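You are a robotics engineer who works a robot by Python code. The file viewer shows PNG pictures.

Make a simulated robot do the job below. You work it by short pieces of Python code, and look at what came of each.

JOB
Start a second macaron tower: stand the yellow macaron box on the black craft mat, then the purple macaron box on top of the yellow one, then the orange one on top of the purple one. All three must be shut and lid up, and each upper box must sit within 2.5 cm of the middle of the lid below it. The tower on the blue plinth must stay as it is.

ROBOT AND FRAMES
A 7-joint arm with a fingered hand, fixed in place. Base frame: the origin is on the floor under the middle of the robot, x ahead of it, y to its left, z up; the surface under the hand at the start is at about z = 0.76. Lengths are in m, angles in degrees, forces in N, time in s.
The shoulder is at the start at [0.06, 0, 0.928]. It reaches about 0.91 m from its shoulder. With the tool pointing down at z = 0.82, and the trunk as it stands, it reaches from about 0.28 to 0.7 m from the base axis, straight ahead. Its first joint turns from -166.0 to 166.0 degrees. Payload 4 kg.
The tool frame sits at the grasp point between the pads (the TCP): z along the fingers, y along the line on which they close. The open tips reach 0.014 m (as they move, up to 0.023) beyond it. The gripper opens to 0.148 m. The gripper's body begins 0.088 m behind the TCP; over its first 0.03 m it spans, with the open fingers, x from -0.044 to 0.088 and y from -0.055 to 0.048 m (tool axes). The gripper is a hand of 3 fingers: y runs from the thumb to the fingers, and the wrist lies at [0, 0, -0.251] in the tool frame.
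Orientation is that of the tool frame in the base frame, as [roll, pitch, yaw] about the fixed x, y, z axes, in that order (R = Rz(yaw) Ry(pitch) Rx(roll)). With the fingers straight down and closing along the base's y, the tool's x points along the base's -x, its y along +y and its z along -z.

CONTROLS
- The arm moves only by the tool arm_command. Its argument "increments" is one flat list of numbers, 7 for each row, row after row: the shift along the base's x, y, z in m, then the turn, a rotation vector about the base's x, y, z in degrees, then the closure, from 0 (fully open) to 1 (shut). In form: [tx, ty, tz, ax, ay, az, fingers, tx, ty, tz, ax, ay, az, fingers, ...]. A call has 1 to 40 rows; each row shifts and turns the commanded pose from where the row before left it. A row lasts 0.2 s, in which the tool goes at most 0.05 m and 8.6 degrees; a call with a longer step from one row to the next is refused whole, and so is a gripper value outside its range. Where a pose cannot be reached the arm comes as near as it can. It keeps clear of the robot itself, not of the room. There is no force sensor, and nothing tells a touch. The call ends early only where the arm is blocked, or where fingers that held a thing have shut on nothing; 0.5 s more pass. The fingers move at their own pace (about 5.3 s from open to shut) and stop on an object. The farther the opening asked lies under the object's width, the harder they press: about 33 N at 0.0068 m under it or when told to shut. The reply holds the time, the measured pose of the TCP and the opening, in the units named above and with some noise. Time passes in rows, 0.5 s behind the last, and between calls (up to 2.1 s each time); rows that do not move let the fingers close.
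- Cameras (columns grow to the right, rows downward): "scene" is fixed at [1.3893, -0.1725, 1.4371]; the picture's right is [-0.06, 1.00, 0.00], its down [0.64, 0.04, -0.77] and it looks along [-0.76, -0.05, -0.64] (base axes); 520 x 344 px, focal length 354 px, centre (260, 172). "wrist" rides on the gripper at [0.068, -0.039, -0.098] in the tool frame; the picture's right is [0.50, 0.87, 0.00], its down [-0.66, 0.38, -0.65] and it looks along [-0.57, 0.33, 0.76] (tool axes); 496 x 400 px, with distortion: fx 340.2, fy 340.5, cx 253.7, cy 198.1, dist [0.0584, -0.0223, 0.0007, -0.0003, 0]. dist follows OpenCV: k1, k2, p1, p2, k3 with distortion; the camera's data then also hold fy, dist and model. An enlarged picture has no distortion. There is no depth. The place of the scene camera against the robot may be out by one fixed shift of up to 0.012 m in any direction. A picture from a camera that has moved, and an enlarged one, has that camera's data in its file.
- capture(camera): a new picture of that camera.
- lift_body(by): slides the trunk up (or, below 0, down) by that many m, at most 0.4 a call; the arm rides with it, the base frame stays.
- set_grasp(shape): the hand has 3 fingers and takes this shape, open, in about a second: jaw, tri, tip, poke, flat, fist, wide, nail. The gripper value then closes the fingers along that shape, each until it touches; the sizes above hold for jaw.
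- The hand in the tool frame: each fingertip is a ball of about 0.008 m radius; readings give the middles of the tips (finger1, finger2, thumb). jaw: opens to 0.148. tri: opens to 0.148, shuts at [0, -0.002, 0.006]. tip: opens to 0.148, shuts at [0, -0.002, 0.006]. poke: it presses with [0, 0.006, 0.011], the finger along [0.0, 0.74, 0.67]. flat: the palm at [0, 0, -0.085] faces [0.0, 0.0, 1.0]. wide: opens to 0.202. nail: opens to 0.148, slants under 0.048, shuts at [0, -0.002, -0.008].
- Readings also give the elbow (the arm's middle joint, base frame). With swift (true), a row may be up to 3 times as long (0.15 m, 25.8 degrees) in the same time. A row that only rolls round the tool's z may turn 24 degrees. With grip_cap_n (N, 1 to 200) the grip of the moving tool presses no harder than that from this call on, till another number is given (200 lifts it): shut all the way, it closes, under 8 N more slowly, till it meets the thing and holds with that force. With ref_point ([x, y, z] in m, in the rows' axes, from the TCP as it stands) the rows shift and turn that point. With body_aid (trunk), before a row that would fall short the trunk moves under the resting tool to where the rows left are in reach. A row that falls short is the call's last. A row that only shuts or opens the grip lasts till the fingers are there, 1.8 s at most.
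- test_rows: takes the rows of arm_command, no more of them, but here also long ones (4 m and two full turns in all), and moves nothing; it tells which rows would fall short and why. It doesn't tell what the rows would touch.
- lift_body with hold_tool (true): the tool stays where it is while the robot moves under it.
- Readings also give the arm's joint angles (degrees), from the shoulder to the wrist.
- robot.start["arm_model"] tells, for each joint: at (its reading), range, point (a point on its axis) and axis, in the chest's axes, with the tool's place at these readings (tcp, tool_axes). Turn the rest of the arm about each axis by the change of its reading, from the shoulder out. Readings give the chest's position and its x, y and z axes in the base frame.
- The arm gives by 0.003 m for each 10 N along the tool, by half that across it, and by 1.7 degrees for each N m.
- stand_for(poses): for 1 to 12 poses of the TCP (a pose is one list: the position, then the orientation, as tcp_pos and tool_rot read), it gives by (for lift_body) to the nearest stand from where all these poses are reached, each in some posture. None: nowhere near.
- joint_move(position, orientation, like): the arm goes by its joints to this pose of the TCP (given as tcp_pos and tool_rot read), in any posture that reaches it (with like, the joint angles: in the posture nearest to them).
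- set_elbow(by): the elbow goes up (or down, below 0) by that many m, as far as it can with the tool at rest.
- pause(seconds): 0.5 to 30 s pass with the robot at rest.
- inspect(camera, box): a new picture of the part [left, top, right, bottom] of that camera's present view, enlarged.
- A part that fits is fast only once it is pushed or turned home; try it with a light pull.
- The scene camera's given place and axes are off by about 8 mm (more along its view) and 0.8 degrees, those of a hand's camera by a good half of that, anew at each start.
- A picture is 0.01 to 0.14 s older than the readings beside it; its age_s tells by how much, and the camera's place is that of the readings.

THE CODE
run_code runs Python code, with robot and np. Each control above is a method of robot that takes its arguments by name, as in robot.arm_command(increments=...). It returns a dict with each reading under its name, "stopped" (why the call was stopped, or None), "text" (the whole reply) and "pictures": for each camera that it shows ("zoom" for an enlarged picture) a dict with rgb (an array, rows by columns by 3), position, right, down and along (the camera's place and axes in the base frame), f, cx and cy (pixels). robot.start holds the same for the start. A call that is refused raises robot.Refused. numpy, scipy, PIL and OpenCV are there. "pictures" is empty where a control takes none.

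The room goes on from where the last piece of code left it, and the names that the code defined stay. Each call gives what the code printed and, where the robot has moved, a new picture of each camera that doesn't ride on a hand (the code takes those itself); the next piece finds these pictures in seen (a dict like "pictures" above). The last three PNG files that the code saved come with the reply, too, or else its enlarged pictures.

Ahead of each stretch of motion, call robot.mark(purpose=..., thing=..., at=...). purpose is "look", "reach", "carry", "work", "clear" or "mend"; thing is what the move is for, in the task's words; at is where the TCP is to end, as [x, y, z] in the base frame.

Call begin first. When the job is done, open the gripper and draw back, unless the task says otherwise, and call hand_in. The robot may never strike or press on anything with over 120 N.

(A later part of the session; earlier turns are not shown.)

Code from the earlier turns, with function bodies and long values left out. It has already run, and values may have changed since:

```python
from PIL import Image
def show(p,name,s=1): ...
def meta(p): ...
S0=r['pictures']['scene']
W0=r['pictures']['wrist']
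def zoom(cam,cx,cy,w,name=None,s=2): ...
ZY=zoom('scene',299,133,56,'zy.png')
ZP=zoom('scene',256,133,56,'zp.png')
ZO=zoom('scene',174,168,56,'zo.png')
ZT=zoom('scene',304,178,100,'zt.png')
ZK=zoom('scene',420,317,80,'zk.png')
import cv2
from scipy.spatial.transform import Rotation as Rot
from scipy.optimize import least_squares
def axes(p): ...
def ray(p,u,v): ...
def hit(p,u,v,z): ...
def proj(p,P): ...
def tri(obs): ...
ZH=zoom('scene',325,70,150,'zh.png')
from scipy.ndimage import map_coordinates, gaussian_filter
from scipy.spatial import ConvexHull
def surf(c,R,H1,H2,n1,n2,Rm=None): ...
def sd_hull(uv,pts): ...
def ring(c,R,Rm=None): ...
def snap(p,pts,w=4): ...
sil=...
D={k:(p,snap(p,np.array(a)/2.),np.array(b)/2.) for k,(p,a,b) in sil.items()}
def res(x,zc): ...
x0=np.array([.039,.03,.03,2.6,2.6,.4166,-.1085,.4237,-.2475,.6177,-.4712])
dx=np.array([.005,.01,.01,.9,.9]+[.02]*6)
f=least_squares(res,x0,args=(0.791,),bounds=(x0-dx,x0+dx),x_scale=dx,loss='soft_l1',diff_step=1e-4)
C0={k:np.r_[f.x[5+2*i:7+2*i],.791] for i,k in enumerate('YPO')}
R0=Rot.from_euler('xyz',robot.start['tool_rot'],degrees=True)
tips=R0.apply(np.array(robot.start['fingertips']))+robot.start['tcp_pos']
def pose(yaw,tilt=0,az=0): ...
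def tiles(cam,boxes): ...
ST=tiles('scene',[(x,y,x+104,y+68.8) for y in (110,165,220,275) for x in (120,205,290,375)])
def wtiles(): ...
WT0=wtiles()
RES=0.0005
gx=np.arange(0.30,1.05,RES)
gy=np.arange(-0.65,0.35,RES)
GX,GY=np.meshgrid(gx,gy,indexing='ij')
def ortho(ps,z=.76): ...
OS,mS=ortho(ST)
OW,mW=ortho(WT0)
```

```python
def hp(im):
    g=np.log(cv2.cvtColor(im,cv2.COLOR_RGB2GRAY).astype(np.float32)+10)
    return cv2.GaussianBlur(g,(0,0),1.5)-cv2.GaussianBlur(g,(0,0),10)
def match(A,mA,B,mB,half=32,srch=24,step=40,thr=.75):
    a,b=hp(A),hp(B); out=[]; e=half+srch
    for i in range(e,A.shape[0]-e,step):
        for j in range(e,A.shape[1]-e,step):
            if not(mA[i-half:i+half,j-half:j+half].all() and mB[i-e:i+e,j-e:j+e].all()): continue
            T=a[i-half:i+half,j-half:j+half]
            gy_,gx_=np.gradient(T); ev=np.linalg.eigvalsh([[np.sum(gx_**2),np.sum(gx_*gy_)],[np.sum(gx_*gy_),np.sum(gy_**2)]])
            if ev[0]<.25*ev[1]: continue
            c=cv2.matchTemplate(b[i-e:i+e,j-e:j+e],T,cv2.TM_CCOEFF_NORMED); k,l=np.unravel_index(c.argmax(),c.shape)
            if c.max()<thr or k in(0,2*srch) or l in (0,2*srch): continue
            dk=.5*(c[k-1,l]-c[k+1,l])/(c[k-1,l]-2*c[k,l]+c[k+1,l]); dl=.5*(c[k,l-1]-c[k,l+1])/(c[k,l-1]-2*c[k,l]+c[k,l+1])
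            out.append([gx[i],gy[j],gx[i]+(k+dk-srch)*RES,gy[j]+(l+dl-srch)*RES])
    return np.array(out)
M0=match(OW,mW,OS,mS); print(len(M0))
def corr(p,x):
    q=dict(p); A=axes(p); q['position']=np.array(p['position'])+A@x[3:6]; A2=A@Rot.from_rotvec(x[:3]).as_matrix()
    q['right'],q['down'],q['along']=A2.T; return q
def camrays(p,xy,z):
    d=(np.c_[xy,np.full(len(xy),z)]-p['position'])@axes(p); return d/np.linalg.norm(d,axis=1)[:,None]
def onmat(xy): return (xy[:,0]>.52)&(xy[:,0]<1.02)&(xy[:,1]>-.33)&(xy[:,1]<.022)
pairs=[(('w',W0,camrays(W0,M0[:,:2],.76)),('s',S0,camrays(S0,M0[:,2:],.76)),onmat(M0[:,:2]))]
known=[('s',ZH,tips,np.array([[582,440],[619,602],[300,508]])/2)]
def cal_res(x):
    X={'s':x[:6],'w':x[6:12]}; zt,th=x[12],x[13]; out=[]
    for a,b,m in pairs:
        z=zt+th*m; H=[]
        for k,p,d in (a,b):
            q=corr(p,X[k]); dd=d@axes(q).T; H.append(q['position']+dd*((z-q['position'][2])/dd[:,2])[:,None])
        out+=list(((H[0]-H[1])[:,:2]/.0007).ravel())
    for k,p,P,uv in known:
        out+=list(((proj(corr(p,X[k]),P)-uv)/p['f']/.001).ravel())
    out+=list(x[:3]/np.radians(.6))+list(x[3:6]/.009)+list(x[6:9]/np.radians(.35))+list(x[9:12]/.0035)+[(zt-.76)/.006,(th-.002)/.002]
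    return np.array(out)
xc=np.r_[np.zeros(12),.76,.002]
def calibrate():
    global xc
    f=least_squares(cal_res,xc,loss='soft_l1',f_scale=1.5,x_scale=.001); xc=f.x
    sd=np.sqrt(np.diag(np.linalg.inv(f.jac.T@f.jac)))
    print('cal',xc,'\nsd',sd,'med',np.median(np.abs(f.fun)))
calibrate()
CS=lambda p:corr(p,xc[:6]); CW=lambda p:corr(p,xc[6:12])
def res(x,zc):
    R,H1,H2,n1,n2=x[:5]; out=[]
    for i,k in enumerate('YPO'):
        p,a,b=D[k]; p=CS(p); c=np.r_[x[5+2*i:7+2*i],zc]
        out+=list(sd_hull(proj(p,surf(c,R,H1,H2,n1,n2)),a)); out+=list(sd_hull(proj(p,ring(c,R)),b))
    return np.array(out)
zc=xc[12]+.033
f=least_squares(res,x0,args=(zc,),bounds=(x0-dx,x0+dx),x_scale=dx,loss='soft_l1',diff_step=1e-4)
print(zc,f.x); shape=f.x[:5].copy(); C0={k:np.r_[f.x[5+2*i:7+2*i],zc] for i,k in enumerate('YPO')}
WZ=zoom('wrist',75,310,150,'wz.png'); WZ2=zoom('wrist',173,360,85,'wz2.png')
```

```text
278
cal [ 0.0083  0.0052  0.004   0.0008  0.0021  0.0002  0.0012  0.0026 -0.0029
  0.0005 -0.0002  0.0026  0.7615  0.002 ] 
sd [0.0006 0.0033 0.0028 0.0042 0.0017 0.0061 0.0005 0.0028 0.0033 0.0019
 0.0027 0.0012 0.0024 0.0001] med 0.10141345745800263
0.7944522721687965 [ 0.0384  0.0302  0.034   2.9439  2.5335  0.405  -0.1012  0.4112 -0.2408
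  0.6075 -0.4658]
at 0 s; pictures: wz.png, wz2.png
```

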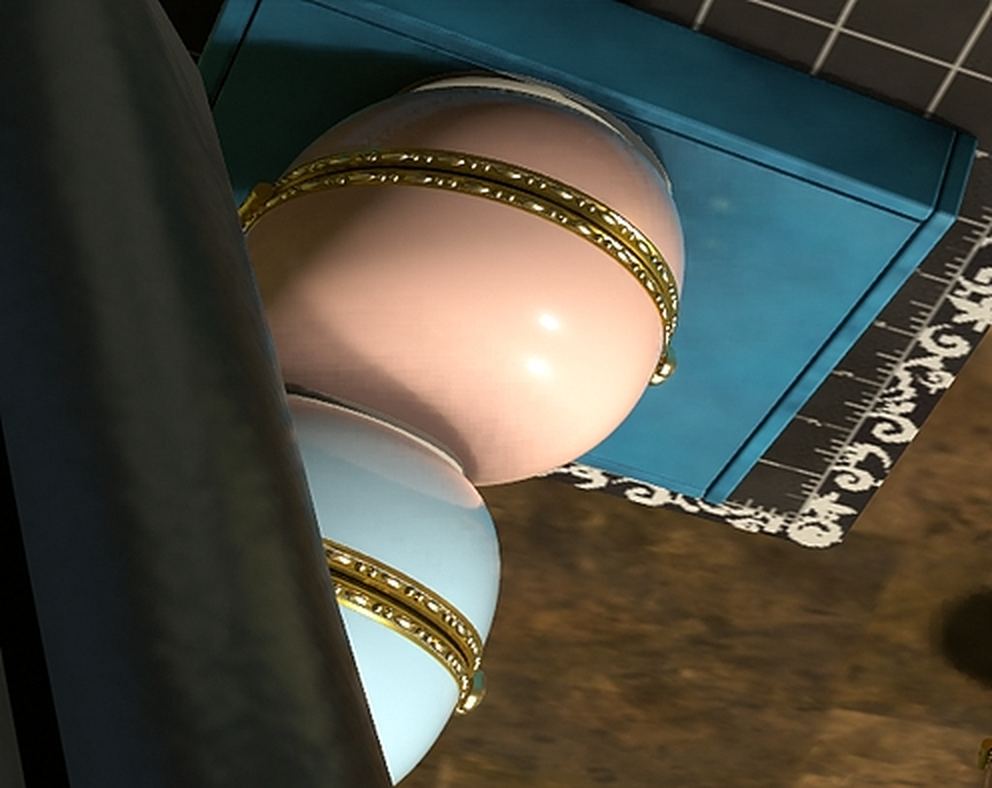

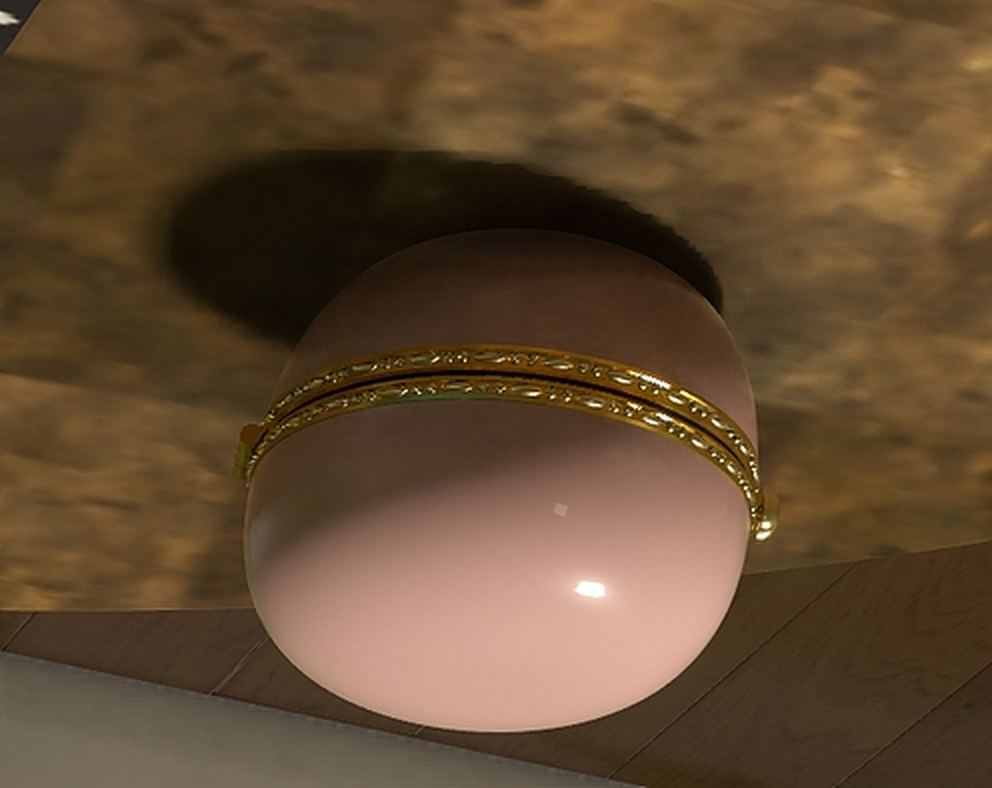

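```python
DK=[(CS(ZK),snap(ZK,np.array([(470,72),(380,88),(320,122),(560,85),(650,128),(740,210),(795,305),(814,400),(803,480),(600,658),(500,648),(400,608),(320,545)])/2.),np.array([(320,488),(380,544),(460,590),(540,616),(620,622),(690,610),(750,568)])/2.),
(CW(WZ2),snap(WZ2,np.array([(246,540),(275,640),(350,705),(430,727),(510,732),(600,718),(680,675),(730,600),(735,385),(690,300),(620,250),(520,229),(430,242),(350,290),(300,352)])/2.),np.array([(300,410),(360,385),(440,371),(520,375),(600,394),(680,430),(730,475)])/2.)]
def res2(x):
    out=list(res(x[:11],x[13]))
    c=x[11:14]
    for p,a,b in DK:
        out+=list(sd_hull(proj(p,surf(c,*x[:5])),a))+list(sd_hull(proj(p,ring(c,x[0])),b))
    return np.array(out)
k0=tri([(CS(ZK),260,185),(CW(WZ2),250,240)])[0]; print(k0)
x1=np.r_[f.x,k0]; d1=np.r_[dx,.02,.02,.02]
f2=least_squares(res2,x1,bounds=(x1-d1,x1+d1),x_scale=d1,loss='soft_l1',diff_step=1e-4); print(f2.x,np.abs(f2.fun).mean())
for t in (16,17,18,19,20,21,22,23):
    e=pose(0,t,-40.4).as_euler('xyz',degrees=True)
    print(t,robot.stand_for(poses=[list(map(float,np.r_[C0['O']+[0,0,.005],e]))])['text'])
for P in ([.60,-.22,.80],[.60,-.22,.90],[.60,-.22,.96],[.595,-.20,.80],[.595,-.20,.96],[.595,-.20,1.0]):
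    print(P,robot.stand_for(poses=[P+list(map(float,pose(-10).as_euler('xyz',degrees=True)))])['text'])
am=robot.start['arm_model']; PT=np.array(am['point']); AX=np.array(am['axis'])
for q4 in (2,5,10,15,20,25,30,40):
    w=Rot.from_rotvec(AX[3]*np.radians(q4-am['at'][3])).apply(PT[5]-PT[3])+PT[3]; print(q4,np.linalg.norm(w-PT[1]))
```

```text
[1.0312 0.1118 0.7904]
[ 0.0386  0.0297  0.0348  3.0526  2.4533  0.4002 -0.1008  0.4065 -0.2412
  0.6037 -0.4673  1.0299  0.1113  0.7914] 0.588818605096387
16 by: None
17 by: None
18 by: None
19 by: None
20 by: None
21 by: 0.1
22 by: 0.1
23 by: 0.1
[0.6, -0.22, 0.8] by: 0.1
[0.6, -0.22, 0.9] by: 0.2
[0.6, -0.22, 0.96] by: 0.2
[0.595, -0.2, 0.8] by: 0.1
[0.595, -0.2, 0.96] by: 0.2
[0.595, -0.2, 1.0] by: 0.2
2 0.6610900370775991
5 0.6624732607575473
10 0.663769743697686
15 0.663803181288645
20 0.6625735098045489
25 0.6600830727821729
30 0.6563366166181044
40 0.6451065887733463
at 0 s; pictures: scene
```

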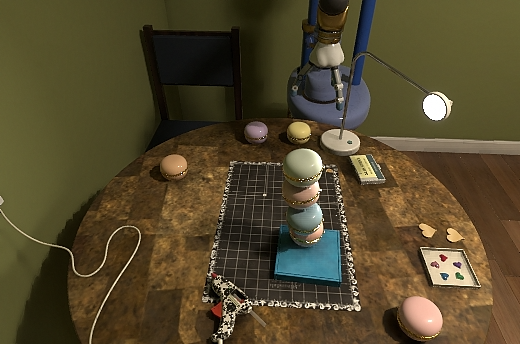

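```python
from scipy.spatial.transform import Slerp
cur={'p':np.array(robot.start['tcp_pos'],float),'R':R0,'g':0.0}
def to_rows(Ps,Rs,gs,st=None):
    st=st or cur; p,R=st['p'],st['R']; rows=[]
    for P,Q,g in zip(Ps,Rs,gs):
        rows+=list(np.array(P)-p)+list(np.degrees((Q*R.inv()).as_rotvec()))+[g]; p,R=np.array(P),Q
    return [float(v) for v in rows]
T=np.array([.595,-.225])
Ps=[[.403,-.101,.875],[.403,-.101,.795],[.45,-.13,.85],[*T,.80],[*T,.90],[.408,-.241,.875],[.408,-.241,.795],[.408,-.241,.88],[*T,.89],[*T,.86],[*T,.96]]
print(robot.test_rows(increments=to_rows(Ps,[pose(-12)]*len(Ps),[.3]*len(Ps)))['text'])
for t in (16,18,20,22):
    Ps=[[.55,-.3,.96],[.575,-.44,.88],[.605,-.466,.795]]
    print(t,robot.test_rows(increments=to_rows(Ps,[pose(0,t,-40.5)]*3,[.3]*3))['text'])
```

```text
every row is in reach
fingertips at the last pose, as now bent (base frame): [[0.534, -0.171, 0.954], [0.673, -0.2, 0.954], [0.578, -0.306, 0.954]]
16 every row is in reach
fingertips at the last pose, as now bent (base frame): [[0.538, -0.429, 0.767], [0.677, -0.426, 0.797], [0.605, -0.548, 0.804]]
18 every row is in reach
fingertips at the last pose, as now bent (base frame): [[0.539, -0.429, 0.765], [0.677, -0.426, 0.798], [0.605, -0.548, 0.806]]
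20 every row is in reach
fingertips at the last pose, as now bent (base frame): [[0.54, -0.43, 0.762], [0.677, -0.426, 0.799], [0.604, -0.548, 0.808]]
22 every row is in reach
fingertips at the last pose, as now bent (base frame): [[0.54, -0.431, 0.76], [0.676, -0.426, 0.8], [0.604, -0.548, 0.81]]
at 0 s; pictures: scene
```

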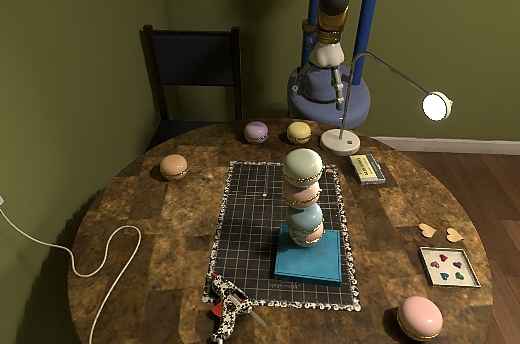

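```python
from scipy.interpolate import BSpline
def plan(ctrl,R1=None,g1=None,n=None,vmax=.035,rwin=(0,1),gwin=(0,1),st=None):
    st=st or cur
    C=np.array([st['p']]+[np.array(c,float) for c in ctrl]); k=min(2,len(C)-1)
    kn=np.r_[[0]*k,np.linspace(0,1,len(C)-k+1),[1]*k]; X=BSpline(kn,C,k)(np.linspace(0,1,600))
    s=np.r_[0,np.cumsum(np.linalg.norm(np.diff(X,axis=0),axis=1))]; R1=st['R'] if R1 is None else R1; g1=st['g'] if g1 is None else g1
    n=n or max(2,int(np.ceil(s[-1]*1.57/vmax)))
    u=np.arange(1,n+1)/n; e=.5-.5*np.cos(np.pi*u)
    Ps=np.stack([np.interp(e*s[-1],s,X[:,i]) for i in range(3)],1)
    w=lambda win:np.clip((u-win[0])/(win[1]-win[0]),0,1)
    sl=Slerp([0,1],Rot.concatenate([st['R'],R1])); Rs=[sl(a) for a in .5-.5*np.cos(np.pi*w(rwin))]
    gs=st['g']+(g1-st['g'])*w(gwin)
    return list(Ps),Rs,list(gs)
last=robot.start
def run(pl,**kw):
    global last
    Ps,Rs,gs=pl; r=robot.arm_command(increments=to_rows(Ps,Rs,gs),**kw); last=r
    cur.update(p=np.array(Ps[-1]),R=Rs[-1],g=float(gs[-1]))
    print(r['text']); print('stopped',r['stopped'],'cmd',cur['p'],'err',np.array(r['tcp_pos'])-cur['p']); return r
robot.mark(purpose='reach',thing='yellow macaron box',at=[.403,-.101,.80])
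r=run(plan([[.403,-.101,.93],[.403,-.101,.875]],pose(-13),.28,n=8))
W1=robot.capture(camera='wrist')['pictures']['wrist']; show(W1,'w.png',2); WT1=wtiles()
ZH1=zoom('scene',298,105,130,'zh.png'); r1=r
```

```text
t: 2.1
tcp_pos: [0.4039, -0.1016, 0.8747]
tool_rot: [179.7, 0.2, 167.2]
grip_width: 0.1071
shape: jaw
fingertips: [[0.0515, 0.0281, 0.0061], [-0.051, 0.0291, 0.0059], [0.0, -0.0616, 0.0065]]
joint angles: [29.7, 4.5, 13.7, 116.7, -1.0, 58.8, -92.8]
elbow: [0.1171, -0.0246, 1.2603]
joints allow a turn about the tool's z of: [260.0, -80.0]
trunk travel left (down, up): [-0.363, 0.227]
chest position: [-0.0004, -0.0, 0.9278]
chest axes: [[1.0, 0.0, 0.0], [0.0, 1.0, -0.0001], [0.0, 0.0001, 1.0]]
stopped None cmd [ 0.403 -0.101  0.875] err [ 0.0009 -0.0006 -0.0003]
at 2 s; pictures: scene, w.png, zh.png
```

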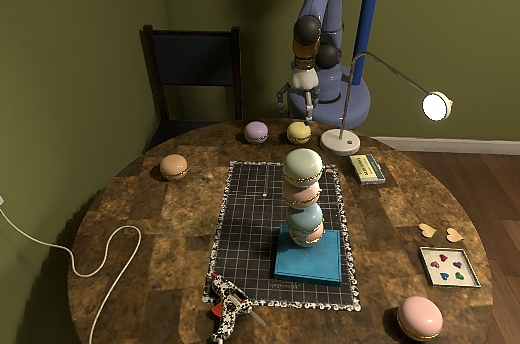

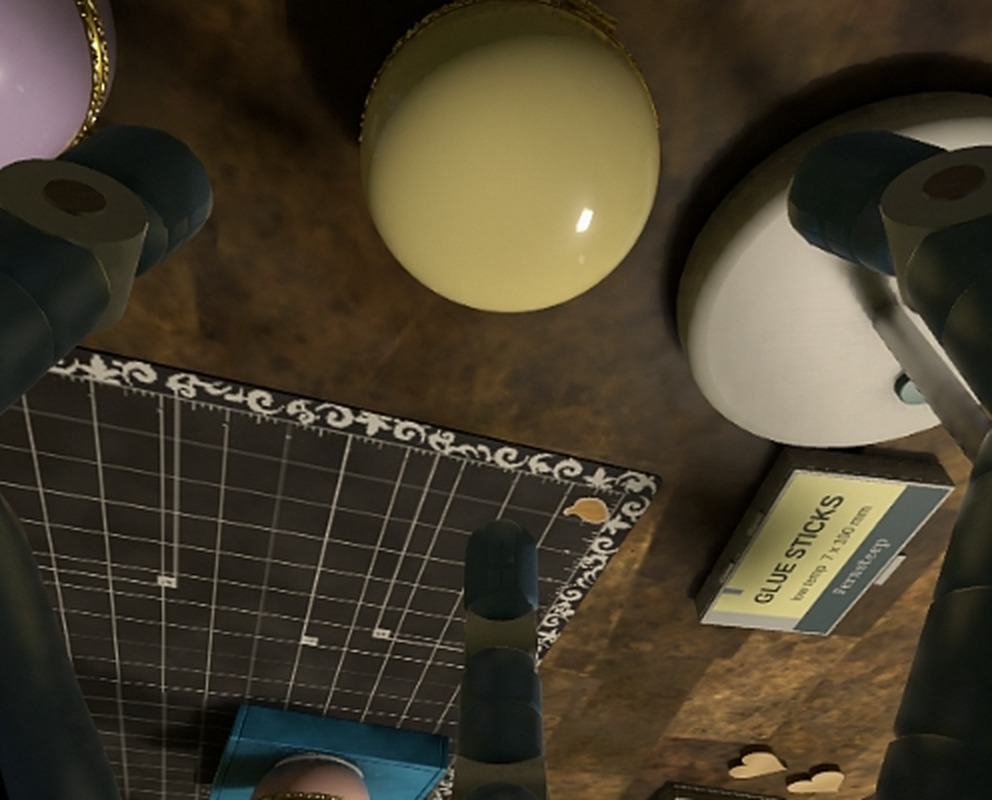

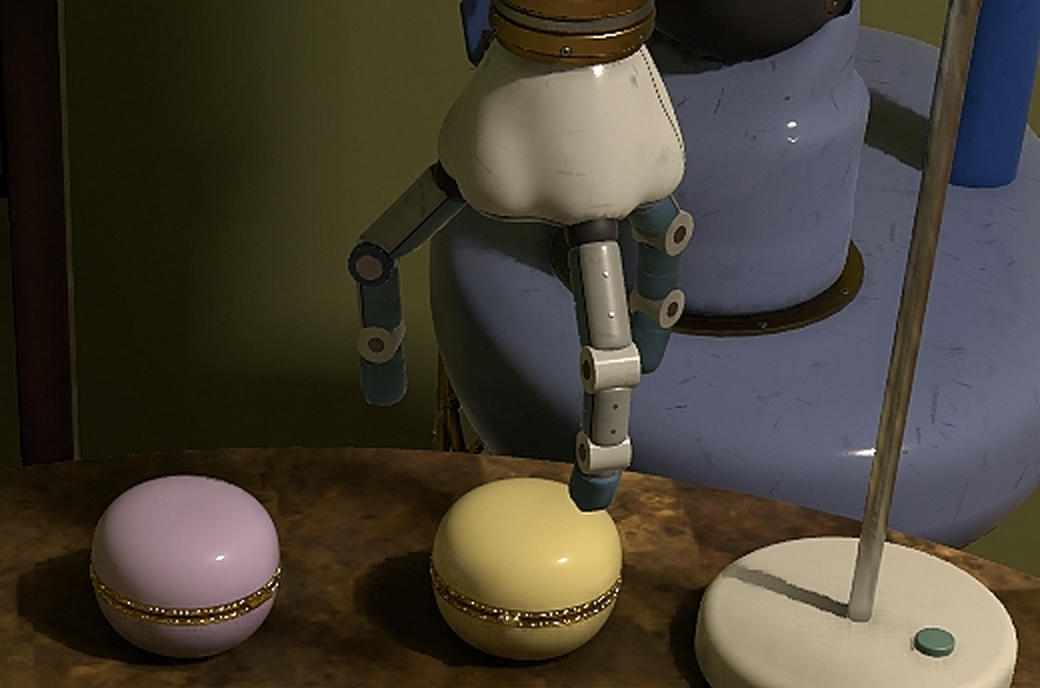

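```python
def addview(W,WT,excl=()):
    O,m=ortho(WT)
    for (B,mB,k,p) in [(OS,mS,'s',S0),(OW,mW,'w',W0)]:
        M=match(O,m,B,mB,thr=.8)
        if len(M)==0: continue
        keep=~((M[:,1]>-.05)&(M[:,0]<.51))&~((M[:,1]>.03)&(M[:,1]<.18)&(M[:,0]<.66))
        for e in excl: keep&=np.linalg.norm(M[:,:2]-e[:2],axis=1)>e[2]
        M=M[keep]; print(k,len(M))
        if len(M): pairs.append((('w',W,camrays(W,M[:,:2],.76)),(k,p,camrays(p,M[:,2:],.76)),onmat(M[:,:2])))
addview(W1,WT1); calibrate()
wy=snap(W1,np.array([(361,160),(375,220),(410,270),(460,302),(510,312),(560,303),(610,270),(645,220),(660,160)])/2.,3)
wy2=np.array([(370,90),(398,42),(440,10),(650,95),(630,52)])/2.
def res3(x):
    out=list(res(x[:11],x[11])); p=CW(W1); c=np.r_[x[5:7],x[11]]
    out+=list(sd_hull(proj(p,surf(c,*x[:5])),np.r_[wy,wy2]))
    return np.array(out)
x1=np.r_[f.x,.793]; d1=np.r_[dx,.02]
f3=least_squares(res3,x1,bounds=(x1-d1,x1+d1),x_scale=d1,loss='soft_l1',diff_step=1e-4); print(f3.x,np.abs(f3.fun).mean(),f3.fun[-14:])
```

```text
s 185
w 186
cal [ 0.0082 -0.0047 -0.0053  0.0095  0.0063 -0.0138  0.0021  0.0122 -0.013
 -0.0025  0.0008  0.0003  0.7598  0.002 ] 
sd [0.0004 0.0019 0.0016 0.0027 0.0008 0.0018 0.0003 0.0016 0.0019 0.0007
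 0.001  0.0006 0.0007 0.0001] med 0.22263071807209528
[ 0.0392  0.0312  0.035   2.7778  2.4813  0.4008 -0.1038  0.4092 -0.2455
  0.6119 -0.4714  0.7898] 0.41546008896643344 [ 0.3332  0.0127  0.4562  0.3436  0.031  -0.2207 -0.5003 -0.5056 -0.9788
  1.9773  1.6067 -0.2613 -0.293   0.668 ]
at 2 s; pictures: none, as the robot has not moved
```

```python
def tipsof(r): return Rot.from_euler('xyz',r['tool_rot'],degrees=True).apply(np.array(r['fingertips']))+r['tcp_pos']
print(proj(CS(ZH1),tipsof(r1))*2, proj(CS(ZH),tips)*2, proj(CW(W1),tipsof(r1))*2, proj(W1,tipsof(r1))*2)
known.append(('s',ZH1,tipsof(r1),np.array([[647,356],[591,492],[384,388]])/2))
views=[W0,W1]
def vidx(p): return [i for i,v in enumerate(views) if v is p][0]
def cal_res(x):
    X={'s':x[:6],'w':x[6:12]}; zt,th=x[12],x[13]; out=[]; V=x[14:].reshape(-1,6)
    for a,b,m in pairs:
        z=zt+th*m; H=[]
        for k,p,d in (a,b):
            q=corr(p,X[k]+(V[vidx(p)] if k=='w' else 0)); dd=d@axes(q).T; H.append(q['position']+dd*((z-q['position'][2])/dd[:,2])[:,None])
        out+=list(((H[0]-H[1])[:,:2]/.0005).ravel())
    for k,p,P,uv in known:
        out+=list(((proj(corr(p,X[k]),P)-uv)/p['f']/.001).ravel())
    out+=list(x[:3]/np.radians(.6))+list(x[3:6]/.009)+list(x[6:9]/np.radians(.35))+list(x[9:12]/.0035)+[(zt-.76)/.006,(th-.002)/.002]
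    out+=list((V/np.array([.0012]*3+[.0004]*3)).ravel())
    return np.array(out)
xc=np.r_[xc[:14],np.zeros(12)]; calibrate()
f3=least_squares(res3,x1,bounds=(x1-d1,x1+d1),x_scale=d1,loss='soft_l1',diff_step=1e-4); print(f3.x,np.abs(f3.fun).mean(),f3.fun[-14:])
WY=zoom('wrist',255,85,210,'wy.png')
```

```text
[[638.6595 354.6077]
 [593.0265 479.7654]
 [395.5663 384.1806]] [[586.2782 441.726 ]
 [619.4654 601.3935]
 [305.6345 507.8281]] [[841.5811 199.8247]
 [511.2887 543.3542]
 [185.8103 185.5233]] [[832.5679 198.3878]
 [511.2434 544.7396]
 [178.0918 194.8798]]
cal [ 0.0081  0.002   0.0011  0.0047  0.0014  0.0021  0.0022  0.005  -0.0054
  0.0028 -0.0038  0.0003  0.7592  0.002  -0.0008  0.0006 -0.0009 -0.0003
 -0.0005  0.001   0.0009 -0.0004  0.0007  0.0004  0.0004 -0.0009] 
sd [0.0003 0.0031 0.0026 0.0039 0.0012 0.0049 0.001  0.0028 0.0032 0.0014
 0.0024 0.0011 0.0015 0.     0.001  0.0009 0.001  0.0004 0.0005 0.0007
 0.001  0.0009 0.001  0.0004 0.0005 0.0007] med 0.1652265128373187
[ 0.0388  0.0307  0.0345  2.8563  2.5068  0.3952 -0.1012  0.4021 -0.2418
  0.6009 -0.4676  0.7887] 0.3660148115593582 [-0.2213 -0.4218  0.1965  0.2905  0.1297 -0.0087 -0.2    -0.2004 -0.6853
  1.341   0.9089 -1.0091 -0.0902  0.7415]
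at 2 s; pictures: wy.png
```

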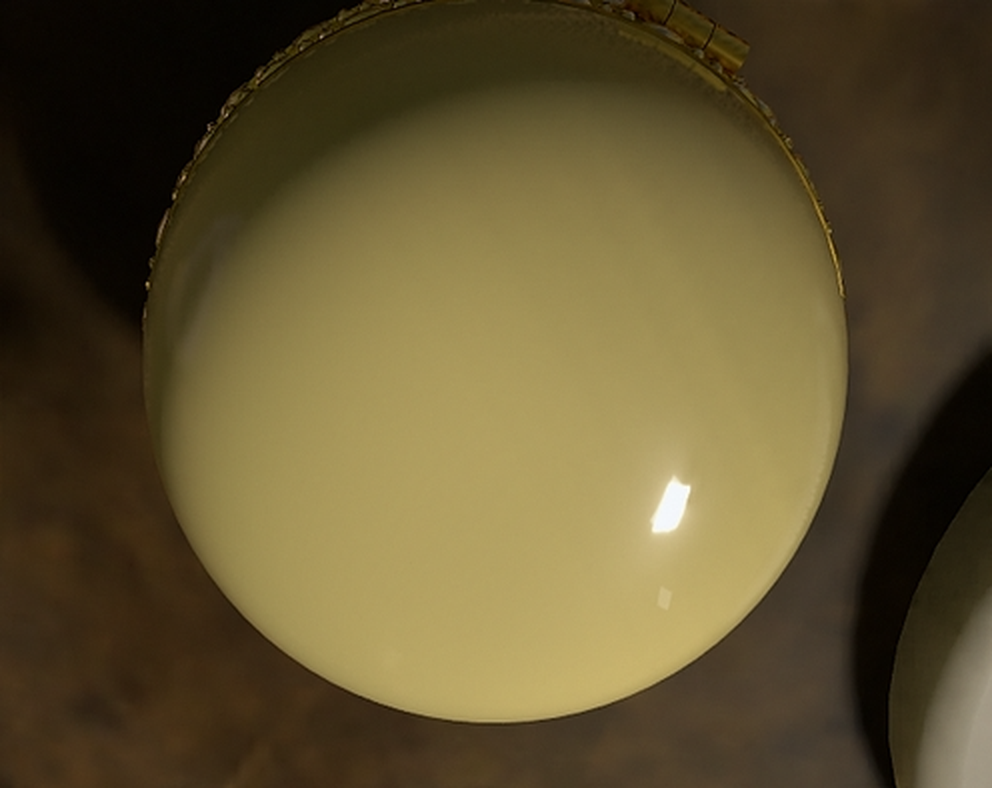

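```python
known=[('s',ZH,robot.start,np.array([[582,440],[619,602],[300,508]])/2,.0012,0),('s',ZH1,r1,np.array([[647,356],[591,492],[384,388]])/2,.0012,1),('w',W1,r1,np.array([[842,190],[502,553],[160,183]])/2,.006,1)]
def tipsv(r,dr,dz):
    t=np.array(r['fingertips'])+dr*np.array([[.866,.5,0],[-.866,.5,0],[0,-1,0]])+[0,0,dz]
    return Rot.from_euler('xyz',r['tool_rot'],degrees=True).apply(t)+r['tcp_pos']
def cal_res(x):
    X={'s':x[:6],'w':x[6:12]}; zt,th=x[12],x[13]; out=[]; V=x[17:].reshape(-1,6)
    for a,b,m in pairs:
        z=zt+th*m; H=[]
        for k,p,d in (a,b):
            q=corr(p,X[k]+(V[vidx(p)] if k=='w' else 0)); dd=d@axes(q).T; H.append(q['position']+dd*((z-q['position'][2])/dd[:,2])[:,None])
        out+=list(((H[0]-H[1])[:,:2]/.0007).ravel())
    for k,p,r,uv,s,j in known:
        out+=list(((proj(corr(p,X[k]),tipsv(r,x[14+j],x[16]))-uv)/p['f']/s).ravel())
    out+=list(x[:3]/np.radians(.6))+list(x[3:6]/.009)+list(x[6:9]/np.radians(.35))+list(x[9:12]/.0035)+[(zt-.76)/.006,(th-.002)/.002]+list(x[14:17]/.002)
    out+=list((V/np.array([.0015]*3+[.0005]*3)).ravel())
    return np.array(out)
xc=np.r_[xc[:14],np.zeros(15)]; calibrate()
f3=least_squares(res3,x1,bounds=(x1-d1,x1+d1),x_scale=d1,loss='soft_l1',diff_step=1e-4); print(f3.x,np.abs(f3.fun).mean(),f3.fun[-14:])
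```

```text
cal [ 0.0081  0.0013  0.0005  0.0042  0.0027 -0.0045  0.0022  0.0055 -0.0061
  0.0004  0.0003  0.0004  0.7611  0.002   0.0002  0.0022  0.0002 -0.0008
  0.0007 -0.0009 -0.0006 -0.0006  0.0008  0.001  -0.0003  0.0006  0.0008
  0.0004 -0.0007] 
sd [0.0004 0.003  0.0025 0.0038 0.0019 0.0056 0.0012 0.0027 0.003  0.0005
 0.0012 0.0015 0.0019 0.0001 0.0009 0.0006 0.0017 0.0012 0.0011 0.0012
 0.0005 0.0006 0.0006 0.0012 0.0011 0.0011 0.0005 0.0005 0.0006] med 0.13029804724415792
[ 0.0389  0.0309  0.0346  2.7974  2.4946  0.3993 -0.1021  0.4063 -0.2429
  0.6056 -0.469   0.7909] 0.42449860498759495 [ 0.3489  0.0146  0.4327  0.2936 -0.0471 -0.3288 -0.6321 -0.6738 -1.1353
  1.9845  1.5974 -0.3401 -0.434   0.5377]
at 2 s; pictures: none, as the robot has not moved
```

```python
shape=f3.x[:5].copy(); C0={k:np.r_[f3.x[5+2*i:7+2*i],f3.x[11]] for i,k in enumerate('YPO')}
G=C0['Y']+pose(-13).apply([0,.002,0]); G[2]=.790
robot.mark(purpose='reach',thing='yellow macaron box',at=G.tolist())
r=run(plan([[G[0],G[1],.85],G],None,.33,n=6))
W2=robot.capture(camera='wrist')['pictures']['wrist']; show(W2,'w.png',2)
ZH2=zoom('scene',298,125,80,'zh.png'); r2=r
```

```text
t: 3.8
tcp_pos: [0.4007, -0.0984, 0.7912]
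tool_rot: [179.7, 0.0, 167.3]
grip_width: 0.1
shape: jaw
fingertips: [[0.0499, 0.029, 0.0064], [-0.0499, 0.0292, 0.0061], [0.0002, -0.0576, 0.0059]]
joint angles: [28.4, 12.2, 13.1, 124.5, -3.8, 43.5, -90.2]
elbow: [0.1566, -0.0405, 1.2508]
joints allow a turn about the tool's z of: [320.0, -90.0]
trunk travel left (down, up): [-0.363, 0.227]
chest position: [-0.0004, -0.0, 0.9278]
chest axes: [[1.0, 0.0, 0.0], [0.0, 1.0, -0.0001], [0.0, 0.0001, 1.0]]
stopped None cmd [ 0.3997 -0.1002  0.79  ] err [0.001  0.0018 0.0012]
at 4 s; pictures: scene, w.png, zh.png
```

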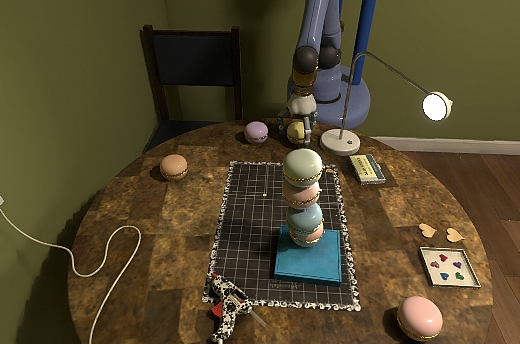

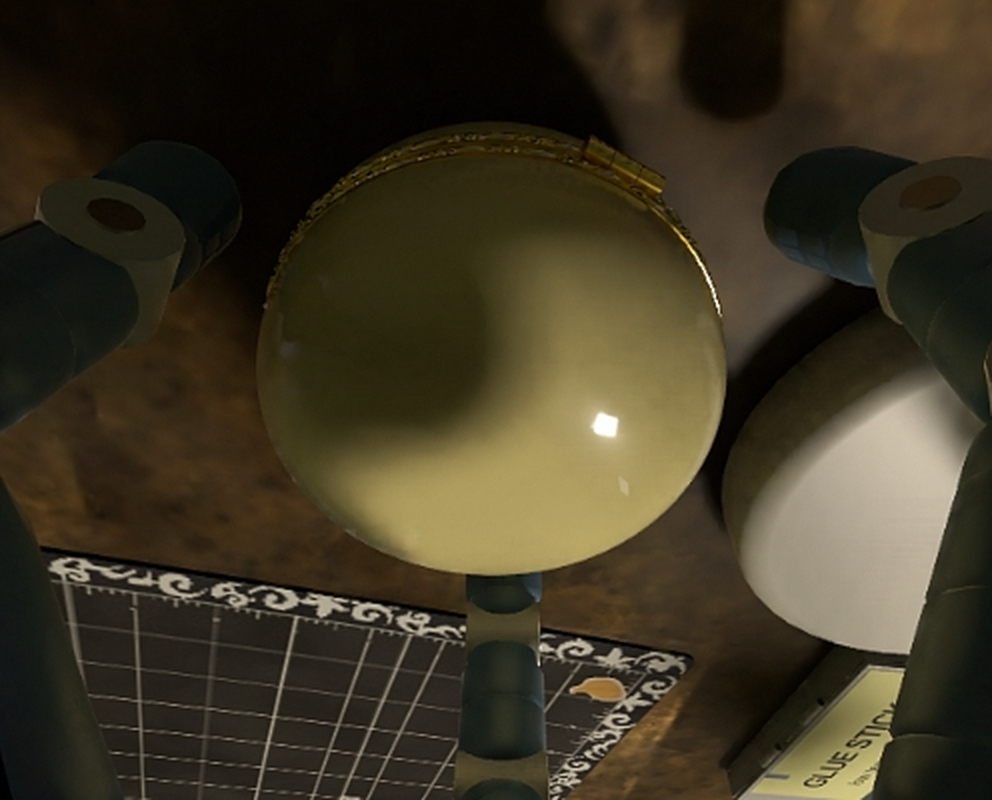

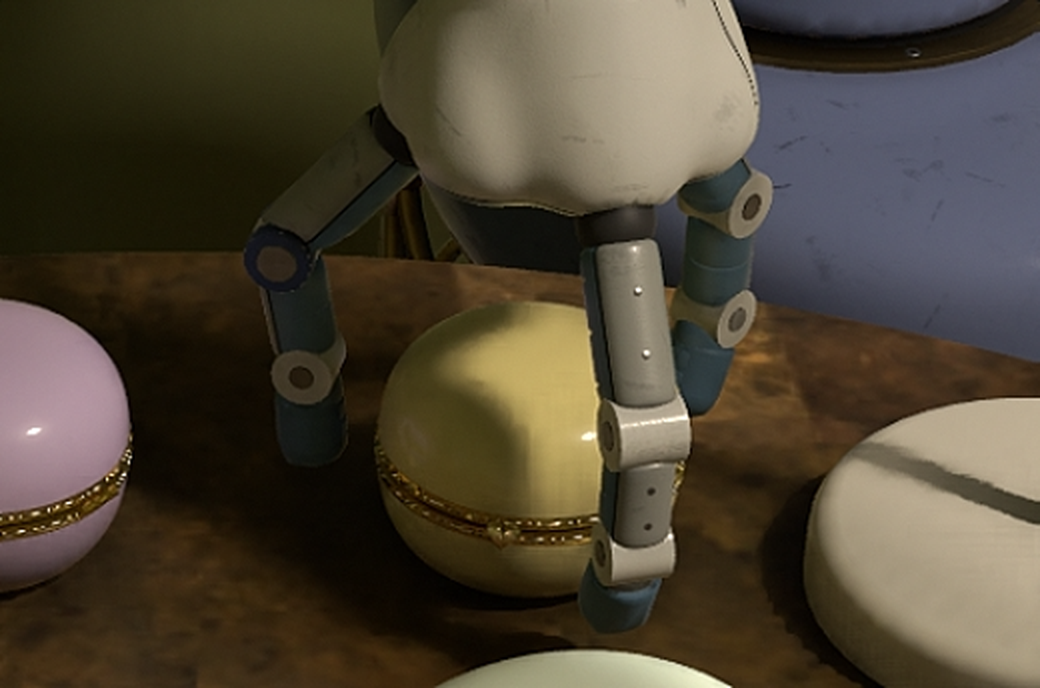

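```python
def grip(g,**kw): return run(([cur['p']],[cur['R']],[g]),**kw)
r=grip(1.0,grip_cap_n=10)
W3=robot.capture(camera='wrist')['pictures']['wrist']; show(W3,'w.png',2)
ZH3=zoom('scene',298,125,80,'zh.png'); r3=r
```

```text
t: 5.5
tcp_pos: [0.4006, -0.0987, 0.7912]
tool_rot: [179.9, 0.0, 167.1]
grip_width: 0.0734
shape: jaw
fingertips: [[0.038, 0.0223, 0.006], [-0.0373, 0.0218, 0.0064], [-0.0003, -0.0457, 0.0063]]
joint angles: [28.4, 12.2, 13.1, 124.5, -3.8, 43.5, -90.2]
elbow: [0.1566, -0.0405, 1.2508]
joints allow a turn about the tool's z of: [320.0, -90.0]
trunk travel left (down, up): [-0.363, 0.227]
chest position: [-0.0004, -0.0001, 0.9277]
chest axes: [[1.0, 0.0, 0.0], [0.0, 1.0, 0.0], [0.0, 0.0, 1.0]]
stopped None cmd [ 0.3997 -0.1002  0.79  ] err [0.0009 0.0015 0.0012]
at 6 s; pictures: scene, w.png, zh.png
```

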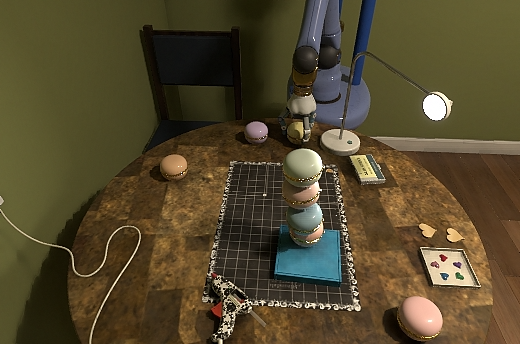

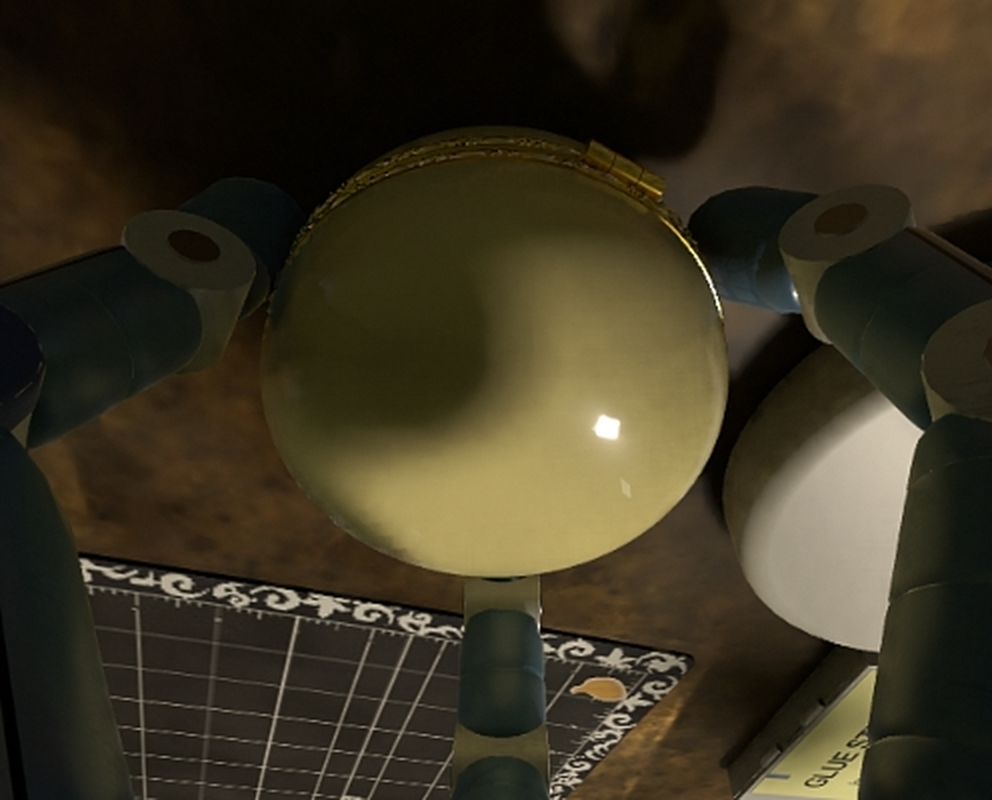

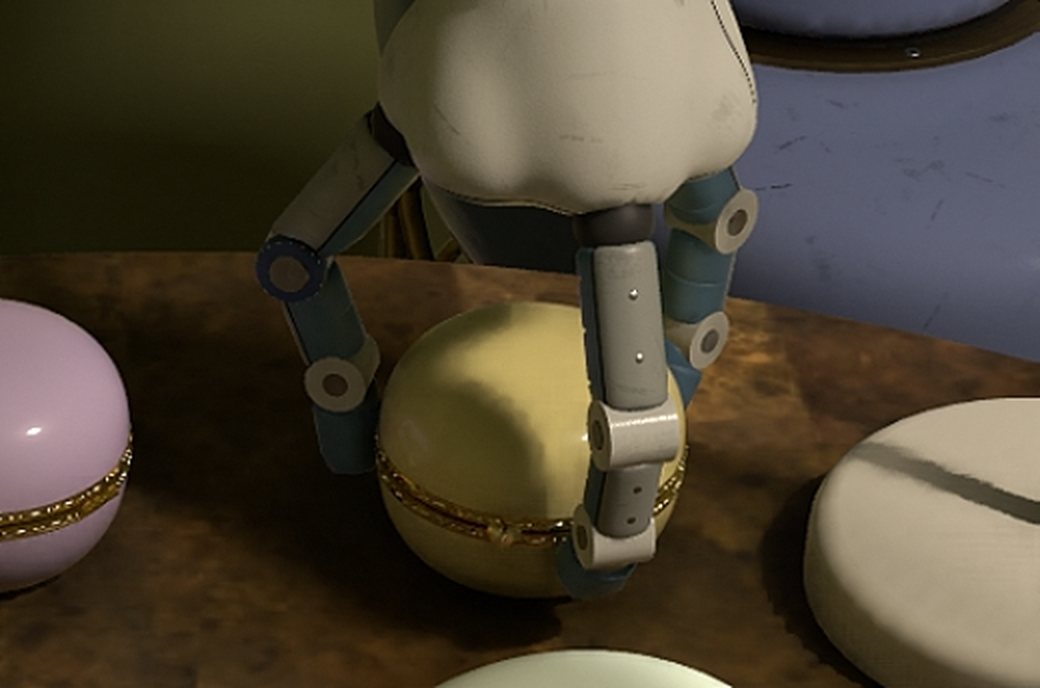

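```python
robot.mark(purpose='carry',thing='yellow macaron box',at=[.595,-.225,.793])
r=run(plan([[G[0],G[1],.85],[.51,-.15,.86],[.595,-.225,.85],[.595,-.225,.802]],n=13))
W4=robot.capture(camera='wrist')['pictures']['wrist']; show(W4,'w.png',2)
uv=proj(CS(S0),[.595,-.225,.81])[0]; ZH4=zoom('scene',*uv,80,'zh.png'); r4=r
```

```text
t: 8.6
tcp_pos: [0.5952, -0.2257, 0.8012]
tool_rot: [179.8, 0.0, 167.1]
grip_width: 0.0729
shape: jaw
fingertips: [[0.038, 0.0223, 0.006], [-0.0373, 0.0218, 0.0064], [-0.0003, -0.0457, 0.0063]]
joint angles: [28.4, 46.0, 10.1, 65.9, -7.6, 68.7, -95.8]
elbow: [0.297, -0.1193, 1.1373]
joints allow a turn about the tool's z of: [300.0, -90.0]
trunk travel left (down, up): [-0.363, 0.227]
chest position: [-0.0002, -0.0001, 0.9278]
chest axes: [[1.0, 0.0, -0.0002], [0.0, 1.0, 0.0], [0.0002, 0.0, 1.0]]
stopped None cmd [ 0.595 -0.225  0.802] err [ 0.0002 -0.0007 -0.0008]
at 9 s; pictures: scene, w.png, zh.png
```

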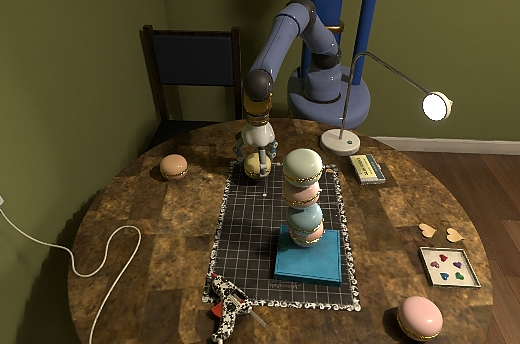

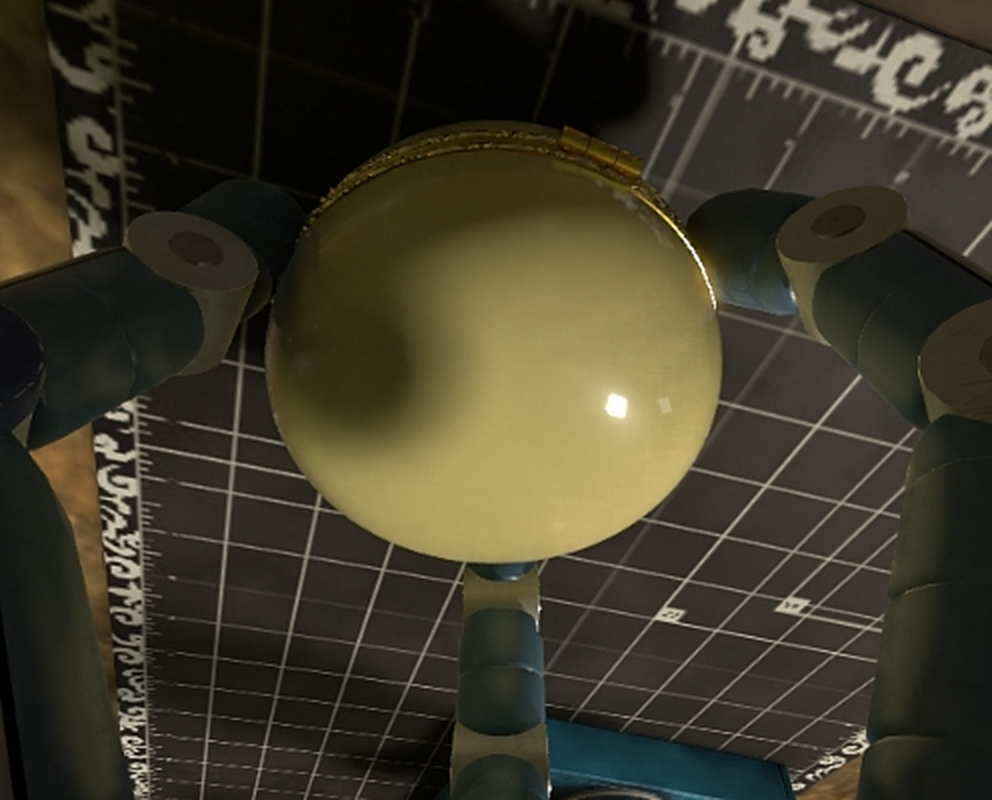

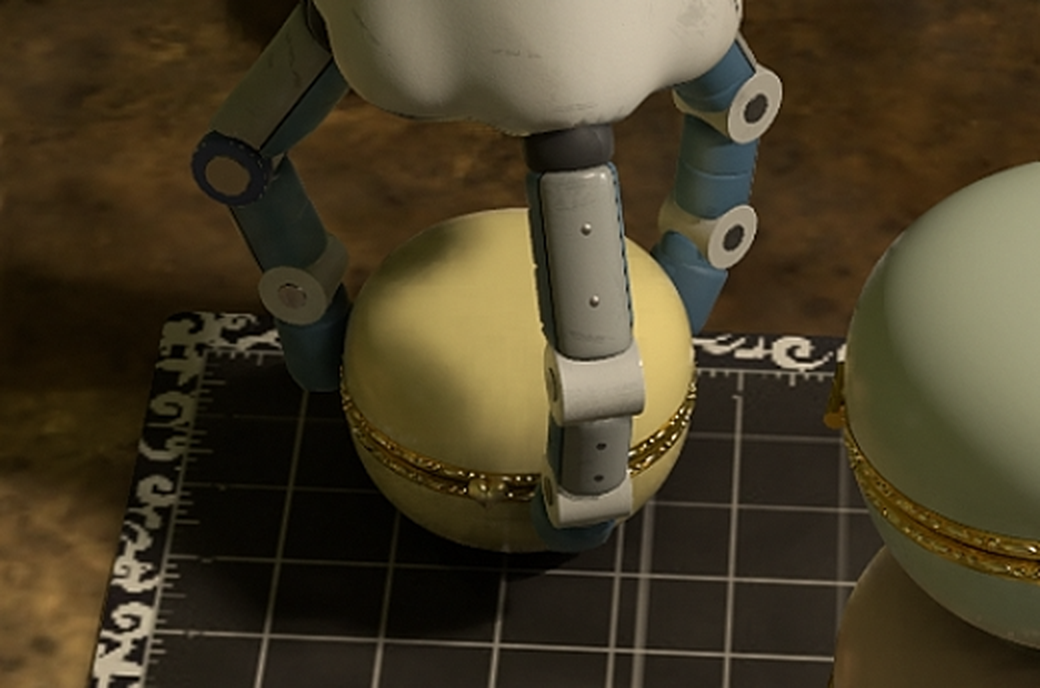

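```python
def outline(p,c,sh,Rm=None,n=60):
    uv=proj(p,surf(c,*sh,Rm)); h=ConvexHull(uv); P=uv[h.vertices]; P=np.r_[P,P[:1]]
    s=np.r_[0,np.cumsum(np.linalg.norm(np.diff(P,axis=0),axis=1))]; t=np.linspace(0,s[-1],n,endpoint=False)
    return np.stack([np.interp(t,s,P[:,0]),np.interp(t,s,P[:,1])],1)
def overlay(p,items,name,s=2,gain=1.0):
    im=cv2.resize(np.clip(255*(p['rgb']/255.)**(1/gain),0,255).astype(np.uint8),None,fx=s,fy=s,interpolation=cv2.INTER_CUBIC)
    for pts,col in items:
        for q in pts: cv2.circle(im,(int(round(q[0]*s-.5)),int(round(q[1]*s-.5))),1,col,-1)
    Image.fromarray(im).save(name)
obs={'W2':(W2,[(258,370),(272,450),(320,515),(400,560),(440,570),(570,563),(640,528),(695,470),(725,380),(490,122),(440,127)],[(340,186),(400,154),(450,143),(500,140),(550,146)]),
'W3':(W3,[(262,370),(276,450),(322,515),(400,560),(440,571),(570,566),(640,532),(698,470),(728,380),(490,126),(440,132)],[(340,192),(400,159),(450,148),(500,145),(550,150)]),
'W4':(W4,[(268,360),(282,435),(328,503),(400,546),(440,558),(570,552),(640,518),(695,452),(721,365),(490,121),(440,126)],[(340,189),(400,155),(450,143),(500,140),(545,144)])}
OB={k:(p,snap(p,np.array(a)/2.,2),np.array(b)/2.) for k,(p,a,b) in obs.items()}
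sH4=(ZH4,snap(ZH4,np.array([(350,315),(385,260),(440,222),(510,208),(645,255),(685,320),(400,512),(450,540),(510,552),(650,495),(675,460)])/2.,2),np.array([(375,445),(420,474),(460,485),(520,488),(650,447),(680,418)])/2.)
def rr(p,a,b,c,sh,Rm=None):
    o=list(sd_hull(proj(p,surf(c,*sh,Rm)),a))
    if len(b): o+=list(sd_hull(proj(p,ring(c,sh[0],Rm)),b))
    return o
def res4(x):
    out=list(res(x[:11],x[11])*.5); c=np.r_[x[5:7],x[11]]
    out+=rr(CW(W1),wy,[],c,x[:5]); out+=rr(CW(W2),*OB['W2'][1:],c,x[:5]); return np.array(out)
f4=least_squares(res4,f3.x,bounds=(x1-d1,x1+d1),x_scale=d1,loss='soft_l1',diff_step=1e-4); print(f4.x,np.abs(f4.fun).mean(),f4.fun[-25:])
shape=f4.x[:5].copy()
def fitbox(ob,c0,tilt=True,zfix=None):
    def g(x):
        Rm=Rot.from_rotvec([x[3]-1,x[4]-1,0]).as_matrix(); o=[]
        for p,a,b in ob: o+=rr(p,a,b,x[:3],shape,Rm)
        o+=list((x[3:]-1)/(.1 if tilt else 1e-3))
        if zfix is not None: o+=[(x[2]-zfix)/1e-5]
        return np.array(o)
    x=np.r_[c0,1,1]; d=np.array([.03]*3+[.4]*2)
    ff=least_squares(g,x,bounds=(x-d,x+d),x_scale=d,loss='soft_l1',diff_step=1e-4)
    return ff.x[:3],np.degrees(ff.x[3:]-1),np.abs(ff.fun).mean()
for k,r_ in (('W2',r2),('W3',r3),('W4',r4)):
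    p,a,b=OB[k]
    for t in (True,False):
        c,tl,e=fitbox([(CW(p),a,b)],np.array(r_['tcp_pos']),t); print(k,c,c-r_['tcp_pos'],tl,e)
c,tl,e=fitbox([(CW(W4),)+OB['W4'][1:],(CS(ZH4),)+sH4[1:]],np.array(r4['tcp_pos'])); print(c,c-r4['tcp_pos'],tl,e)
c2,tl,e=fitbox([(CS(ZH4),)+sH4[1:]],np.array(r4['tcp_pos']),zfix=c[2]); print(c2,c2-r4['tcp_pos'],tl,e)
```

```text
[ 0.0394  0.0312  0.0365  2.6554  2.2666  0.3982 -0.1021  0.4052 -0.243
  0.6047 -0.4692  0.7903] 0.4365984295177239 [ 0.4017  1.1697  2.3316  2.5069  2.1195  1.4766  0.3898 -0.7322 -2.4721
 -0.9524 -0.57   -0.5837  0.0373 -0.2043 -0.1974  0.1894  0.3319 -0.6025
 -0.5131 -0.9     0.3196  0.8624  0.3784  0.6298  0.8779]
W2 [ 0.3984 -0.102   0.7899] [-0.0023 -0.0036 -0.0013] [ 0.8882 -1.0914] 0.22694311324711494
W2 [ 0.3981 -0.102   0.7902] [-0.0026 -0.0036 -0.001 ] [ 0.0026 -0.0051] 0.3700367230465992
W3 [ 0.3988 -0.1017  0.7899] [-0.0018 -0.003  -0.0013] [ 1.3935 -0.7335] 0.2776255755645348
W3 [ 0.3985 -0.1018  0.7901] [-0.0021 -0.0031 -0.0011] [ 0.0032 -0.0042] 0.3939367642130525
W4 [ 0.595  -0.2263  0.7983] [-0.0002 -0.0006 -0.0029] [ 0.4287 -0.552 ] 0.2118139194277965
W4 [ 0.5949 -0.2263  0.7984] [-0.0003 -0.0006 -0.0028] [ 0.0013 -0.0027] 0.24372414114487928
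[ 0.5939 -0.2259  0.7998] [-0.0013 -0.0002 -0.0014] [0.197 0.533] 0.8984698378062226
[ 0.5935 -0.2256  0.7998] [-0.0017  0.0001 -0.0014] [1.9684 0.0724] 0.2695002082962694
at 9 s; pictures: none, as the robot has not moved
```

```python
def tcp_of(W,r): return np.array(W['position'])-Rot.from_euler('xyz',r['tool_rot'],degrees=True).apply([.068,-.0393,-.098])
for W,r_ in ((W0,robot.start),(W1,r1),(W2,r2),(W3,r3),(W4,r4)): print(tcp_of(W,r_),r_['tcp_pos'])
r=run(plan([[.595,-.225,.795]],n=3))
W5=robot.capture(camera='wrist')['pictures']['wrist']; show(W5,'w0.png',2)
robot.mark(purpose='clear',thing='yellow macaron box',at=[.595,-.225,.86])
r=grip(.32)
W6=robot.capture(camera='wrist')['pictures']['wrist']; show(W6,'w.png',2); r6=r
ZH6=zoom('scene',*uv,80,'zh.png')
```

```text
[ 0.4647 -0.0485  0.9715] [0.4649, -0.0485, 0.9714]
[ 0.4046 -0.1025  0.8736] [0.4039, -0.1016, 0.8747]
[ 0.4002 -0.0995  0.789 ] [0.4007, -0.0984, 0.7912]
[ 0.4001 -0.1004  0.7888] [0.4006, -0.0987, 0.7912]
[ 0.596  -0.2248  0.8003] [0.5952, -0.2257, 0.8012]
t: 9.6
tcp_pos: [0.5969, -0.225, 0.7955]
tool_rot: [179.9, 0.1, 167.1]
grip_width: 0.0729
shape: jaw
fingertips: [[0.038, 0.0223, 0.006], [-0.0373, 0.0218, 0.0064], [-0.0003, -0.0457, 0.0063]]
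joint angles: [28.3, 46.5, 10.1, 66.2, -7.7, 67.8, -95.7]
elbow: [0.2978, -0.1237, 1.1326]
joints allow a turn about the tool's z of: [300.0, -90.0]
trunk travel left (down, up): [-0.363, 0.227]
chest position: [-0.0003, -0.0001, 0.9278]
chest axes: [[1.0, 0.0, -0.0001], [0.0, 1.0, 0.0], [0.0001, 0.0, 1.0]]
stopped None cmd [ 0.595 -0.225  0.795] err [0.0019 0.     0.0005]
t: 11.2
tcp_pos: [0.5969, -0.2251, 0.7953]
tool_rot: [179.8, 0.1, 167.1]
grip_width: 0.1004
shape: jaw
fingertips: [[0.0499, 0.029, 0.0061], [-0.05, 0.0286, 0.0056], [-0.0001, -0.0575, 0.0057]]
joint angles: [28.4, 46.5, 10.1, 66.2, -7.7, 67.8, -95.7]
elbow: [0.2978, -0.1237, 1.1326]
joints allow a turn about the tool's z of: [300.0, -90.0]
trunk travel left (down, up): [-0.363, 0.227]
chest position: [-0.0003, -0.0001, 0.9278]
chest axes: [[1.0, 0.0, -0.0001], [0.0, 1.0, 0.0], [0.0001, 0.0, 1.0]]
stopped None cmd [ 0.595 -0.225  0.795] err [ 0.0019 -0.0001  0.0003]
at 11 s; pictures: scene, w0.png, w.png, zh.png
```

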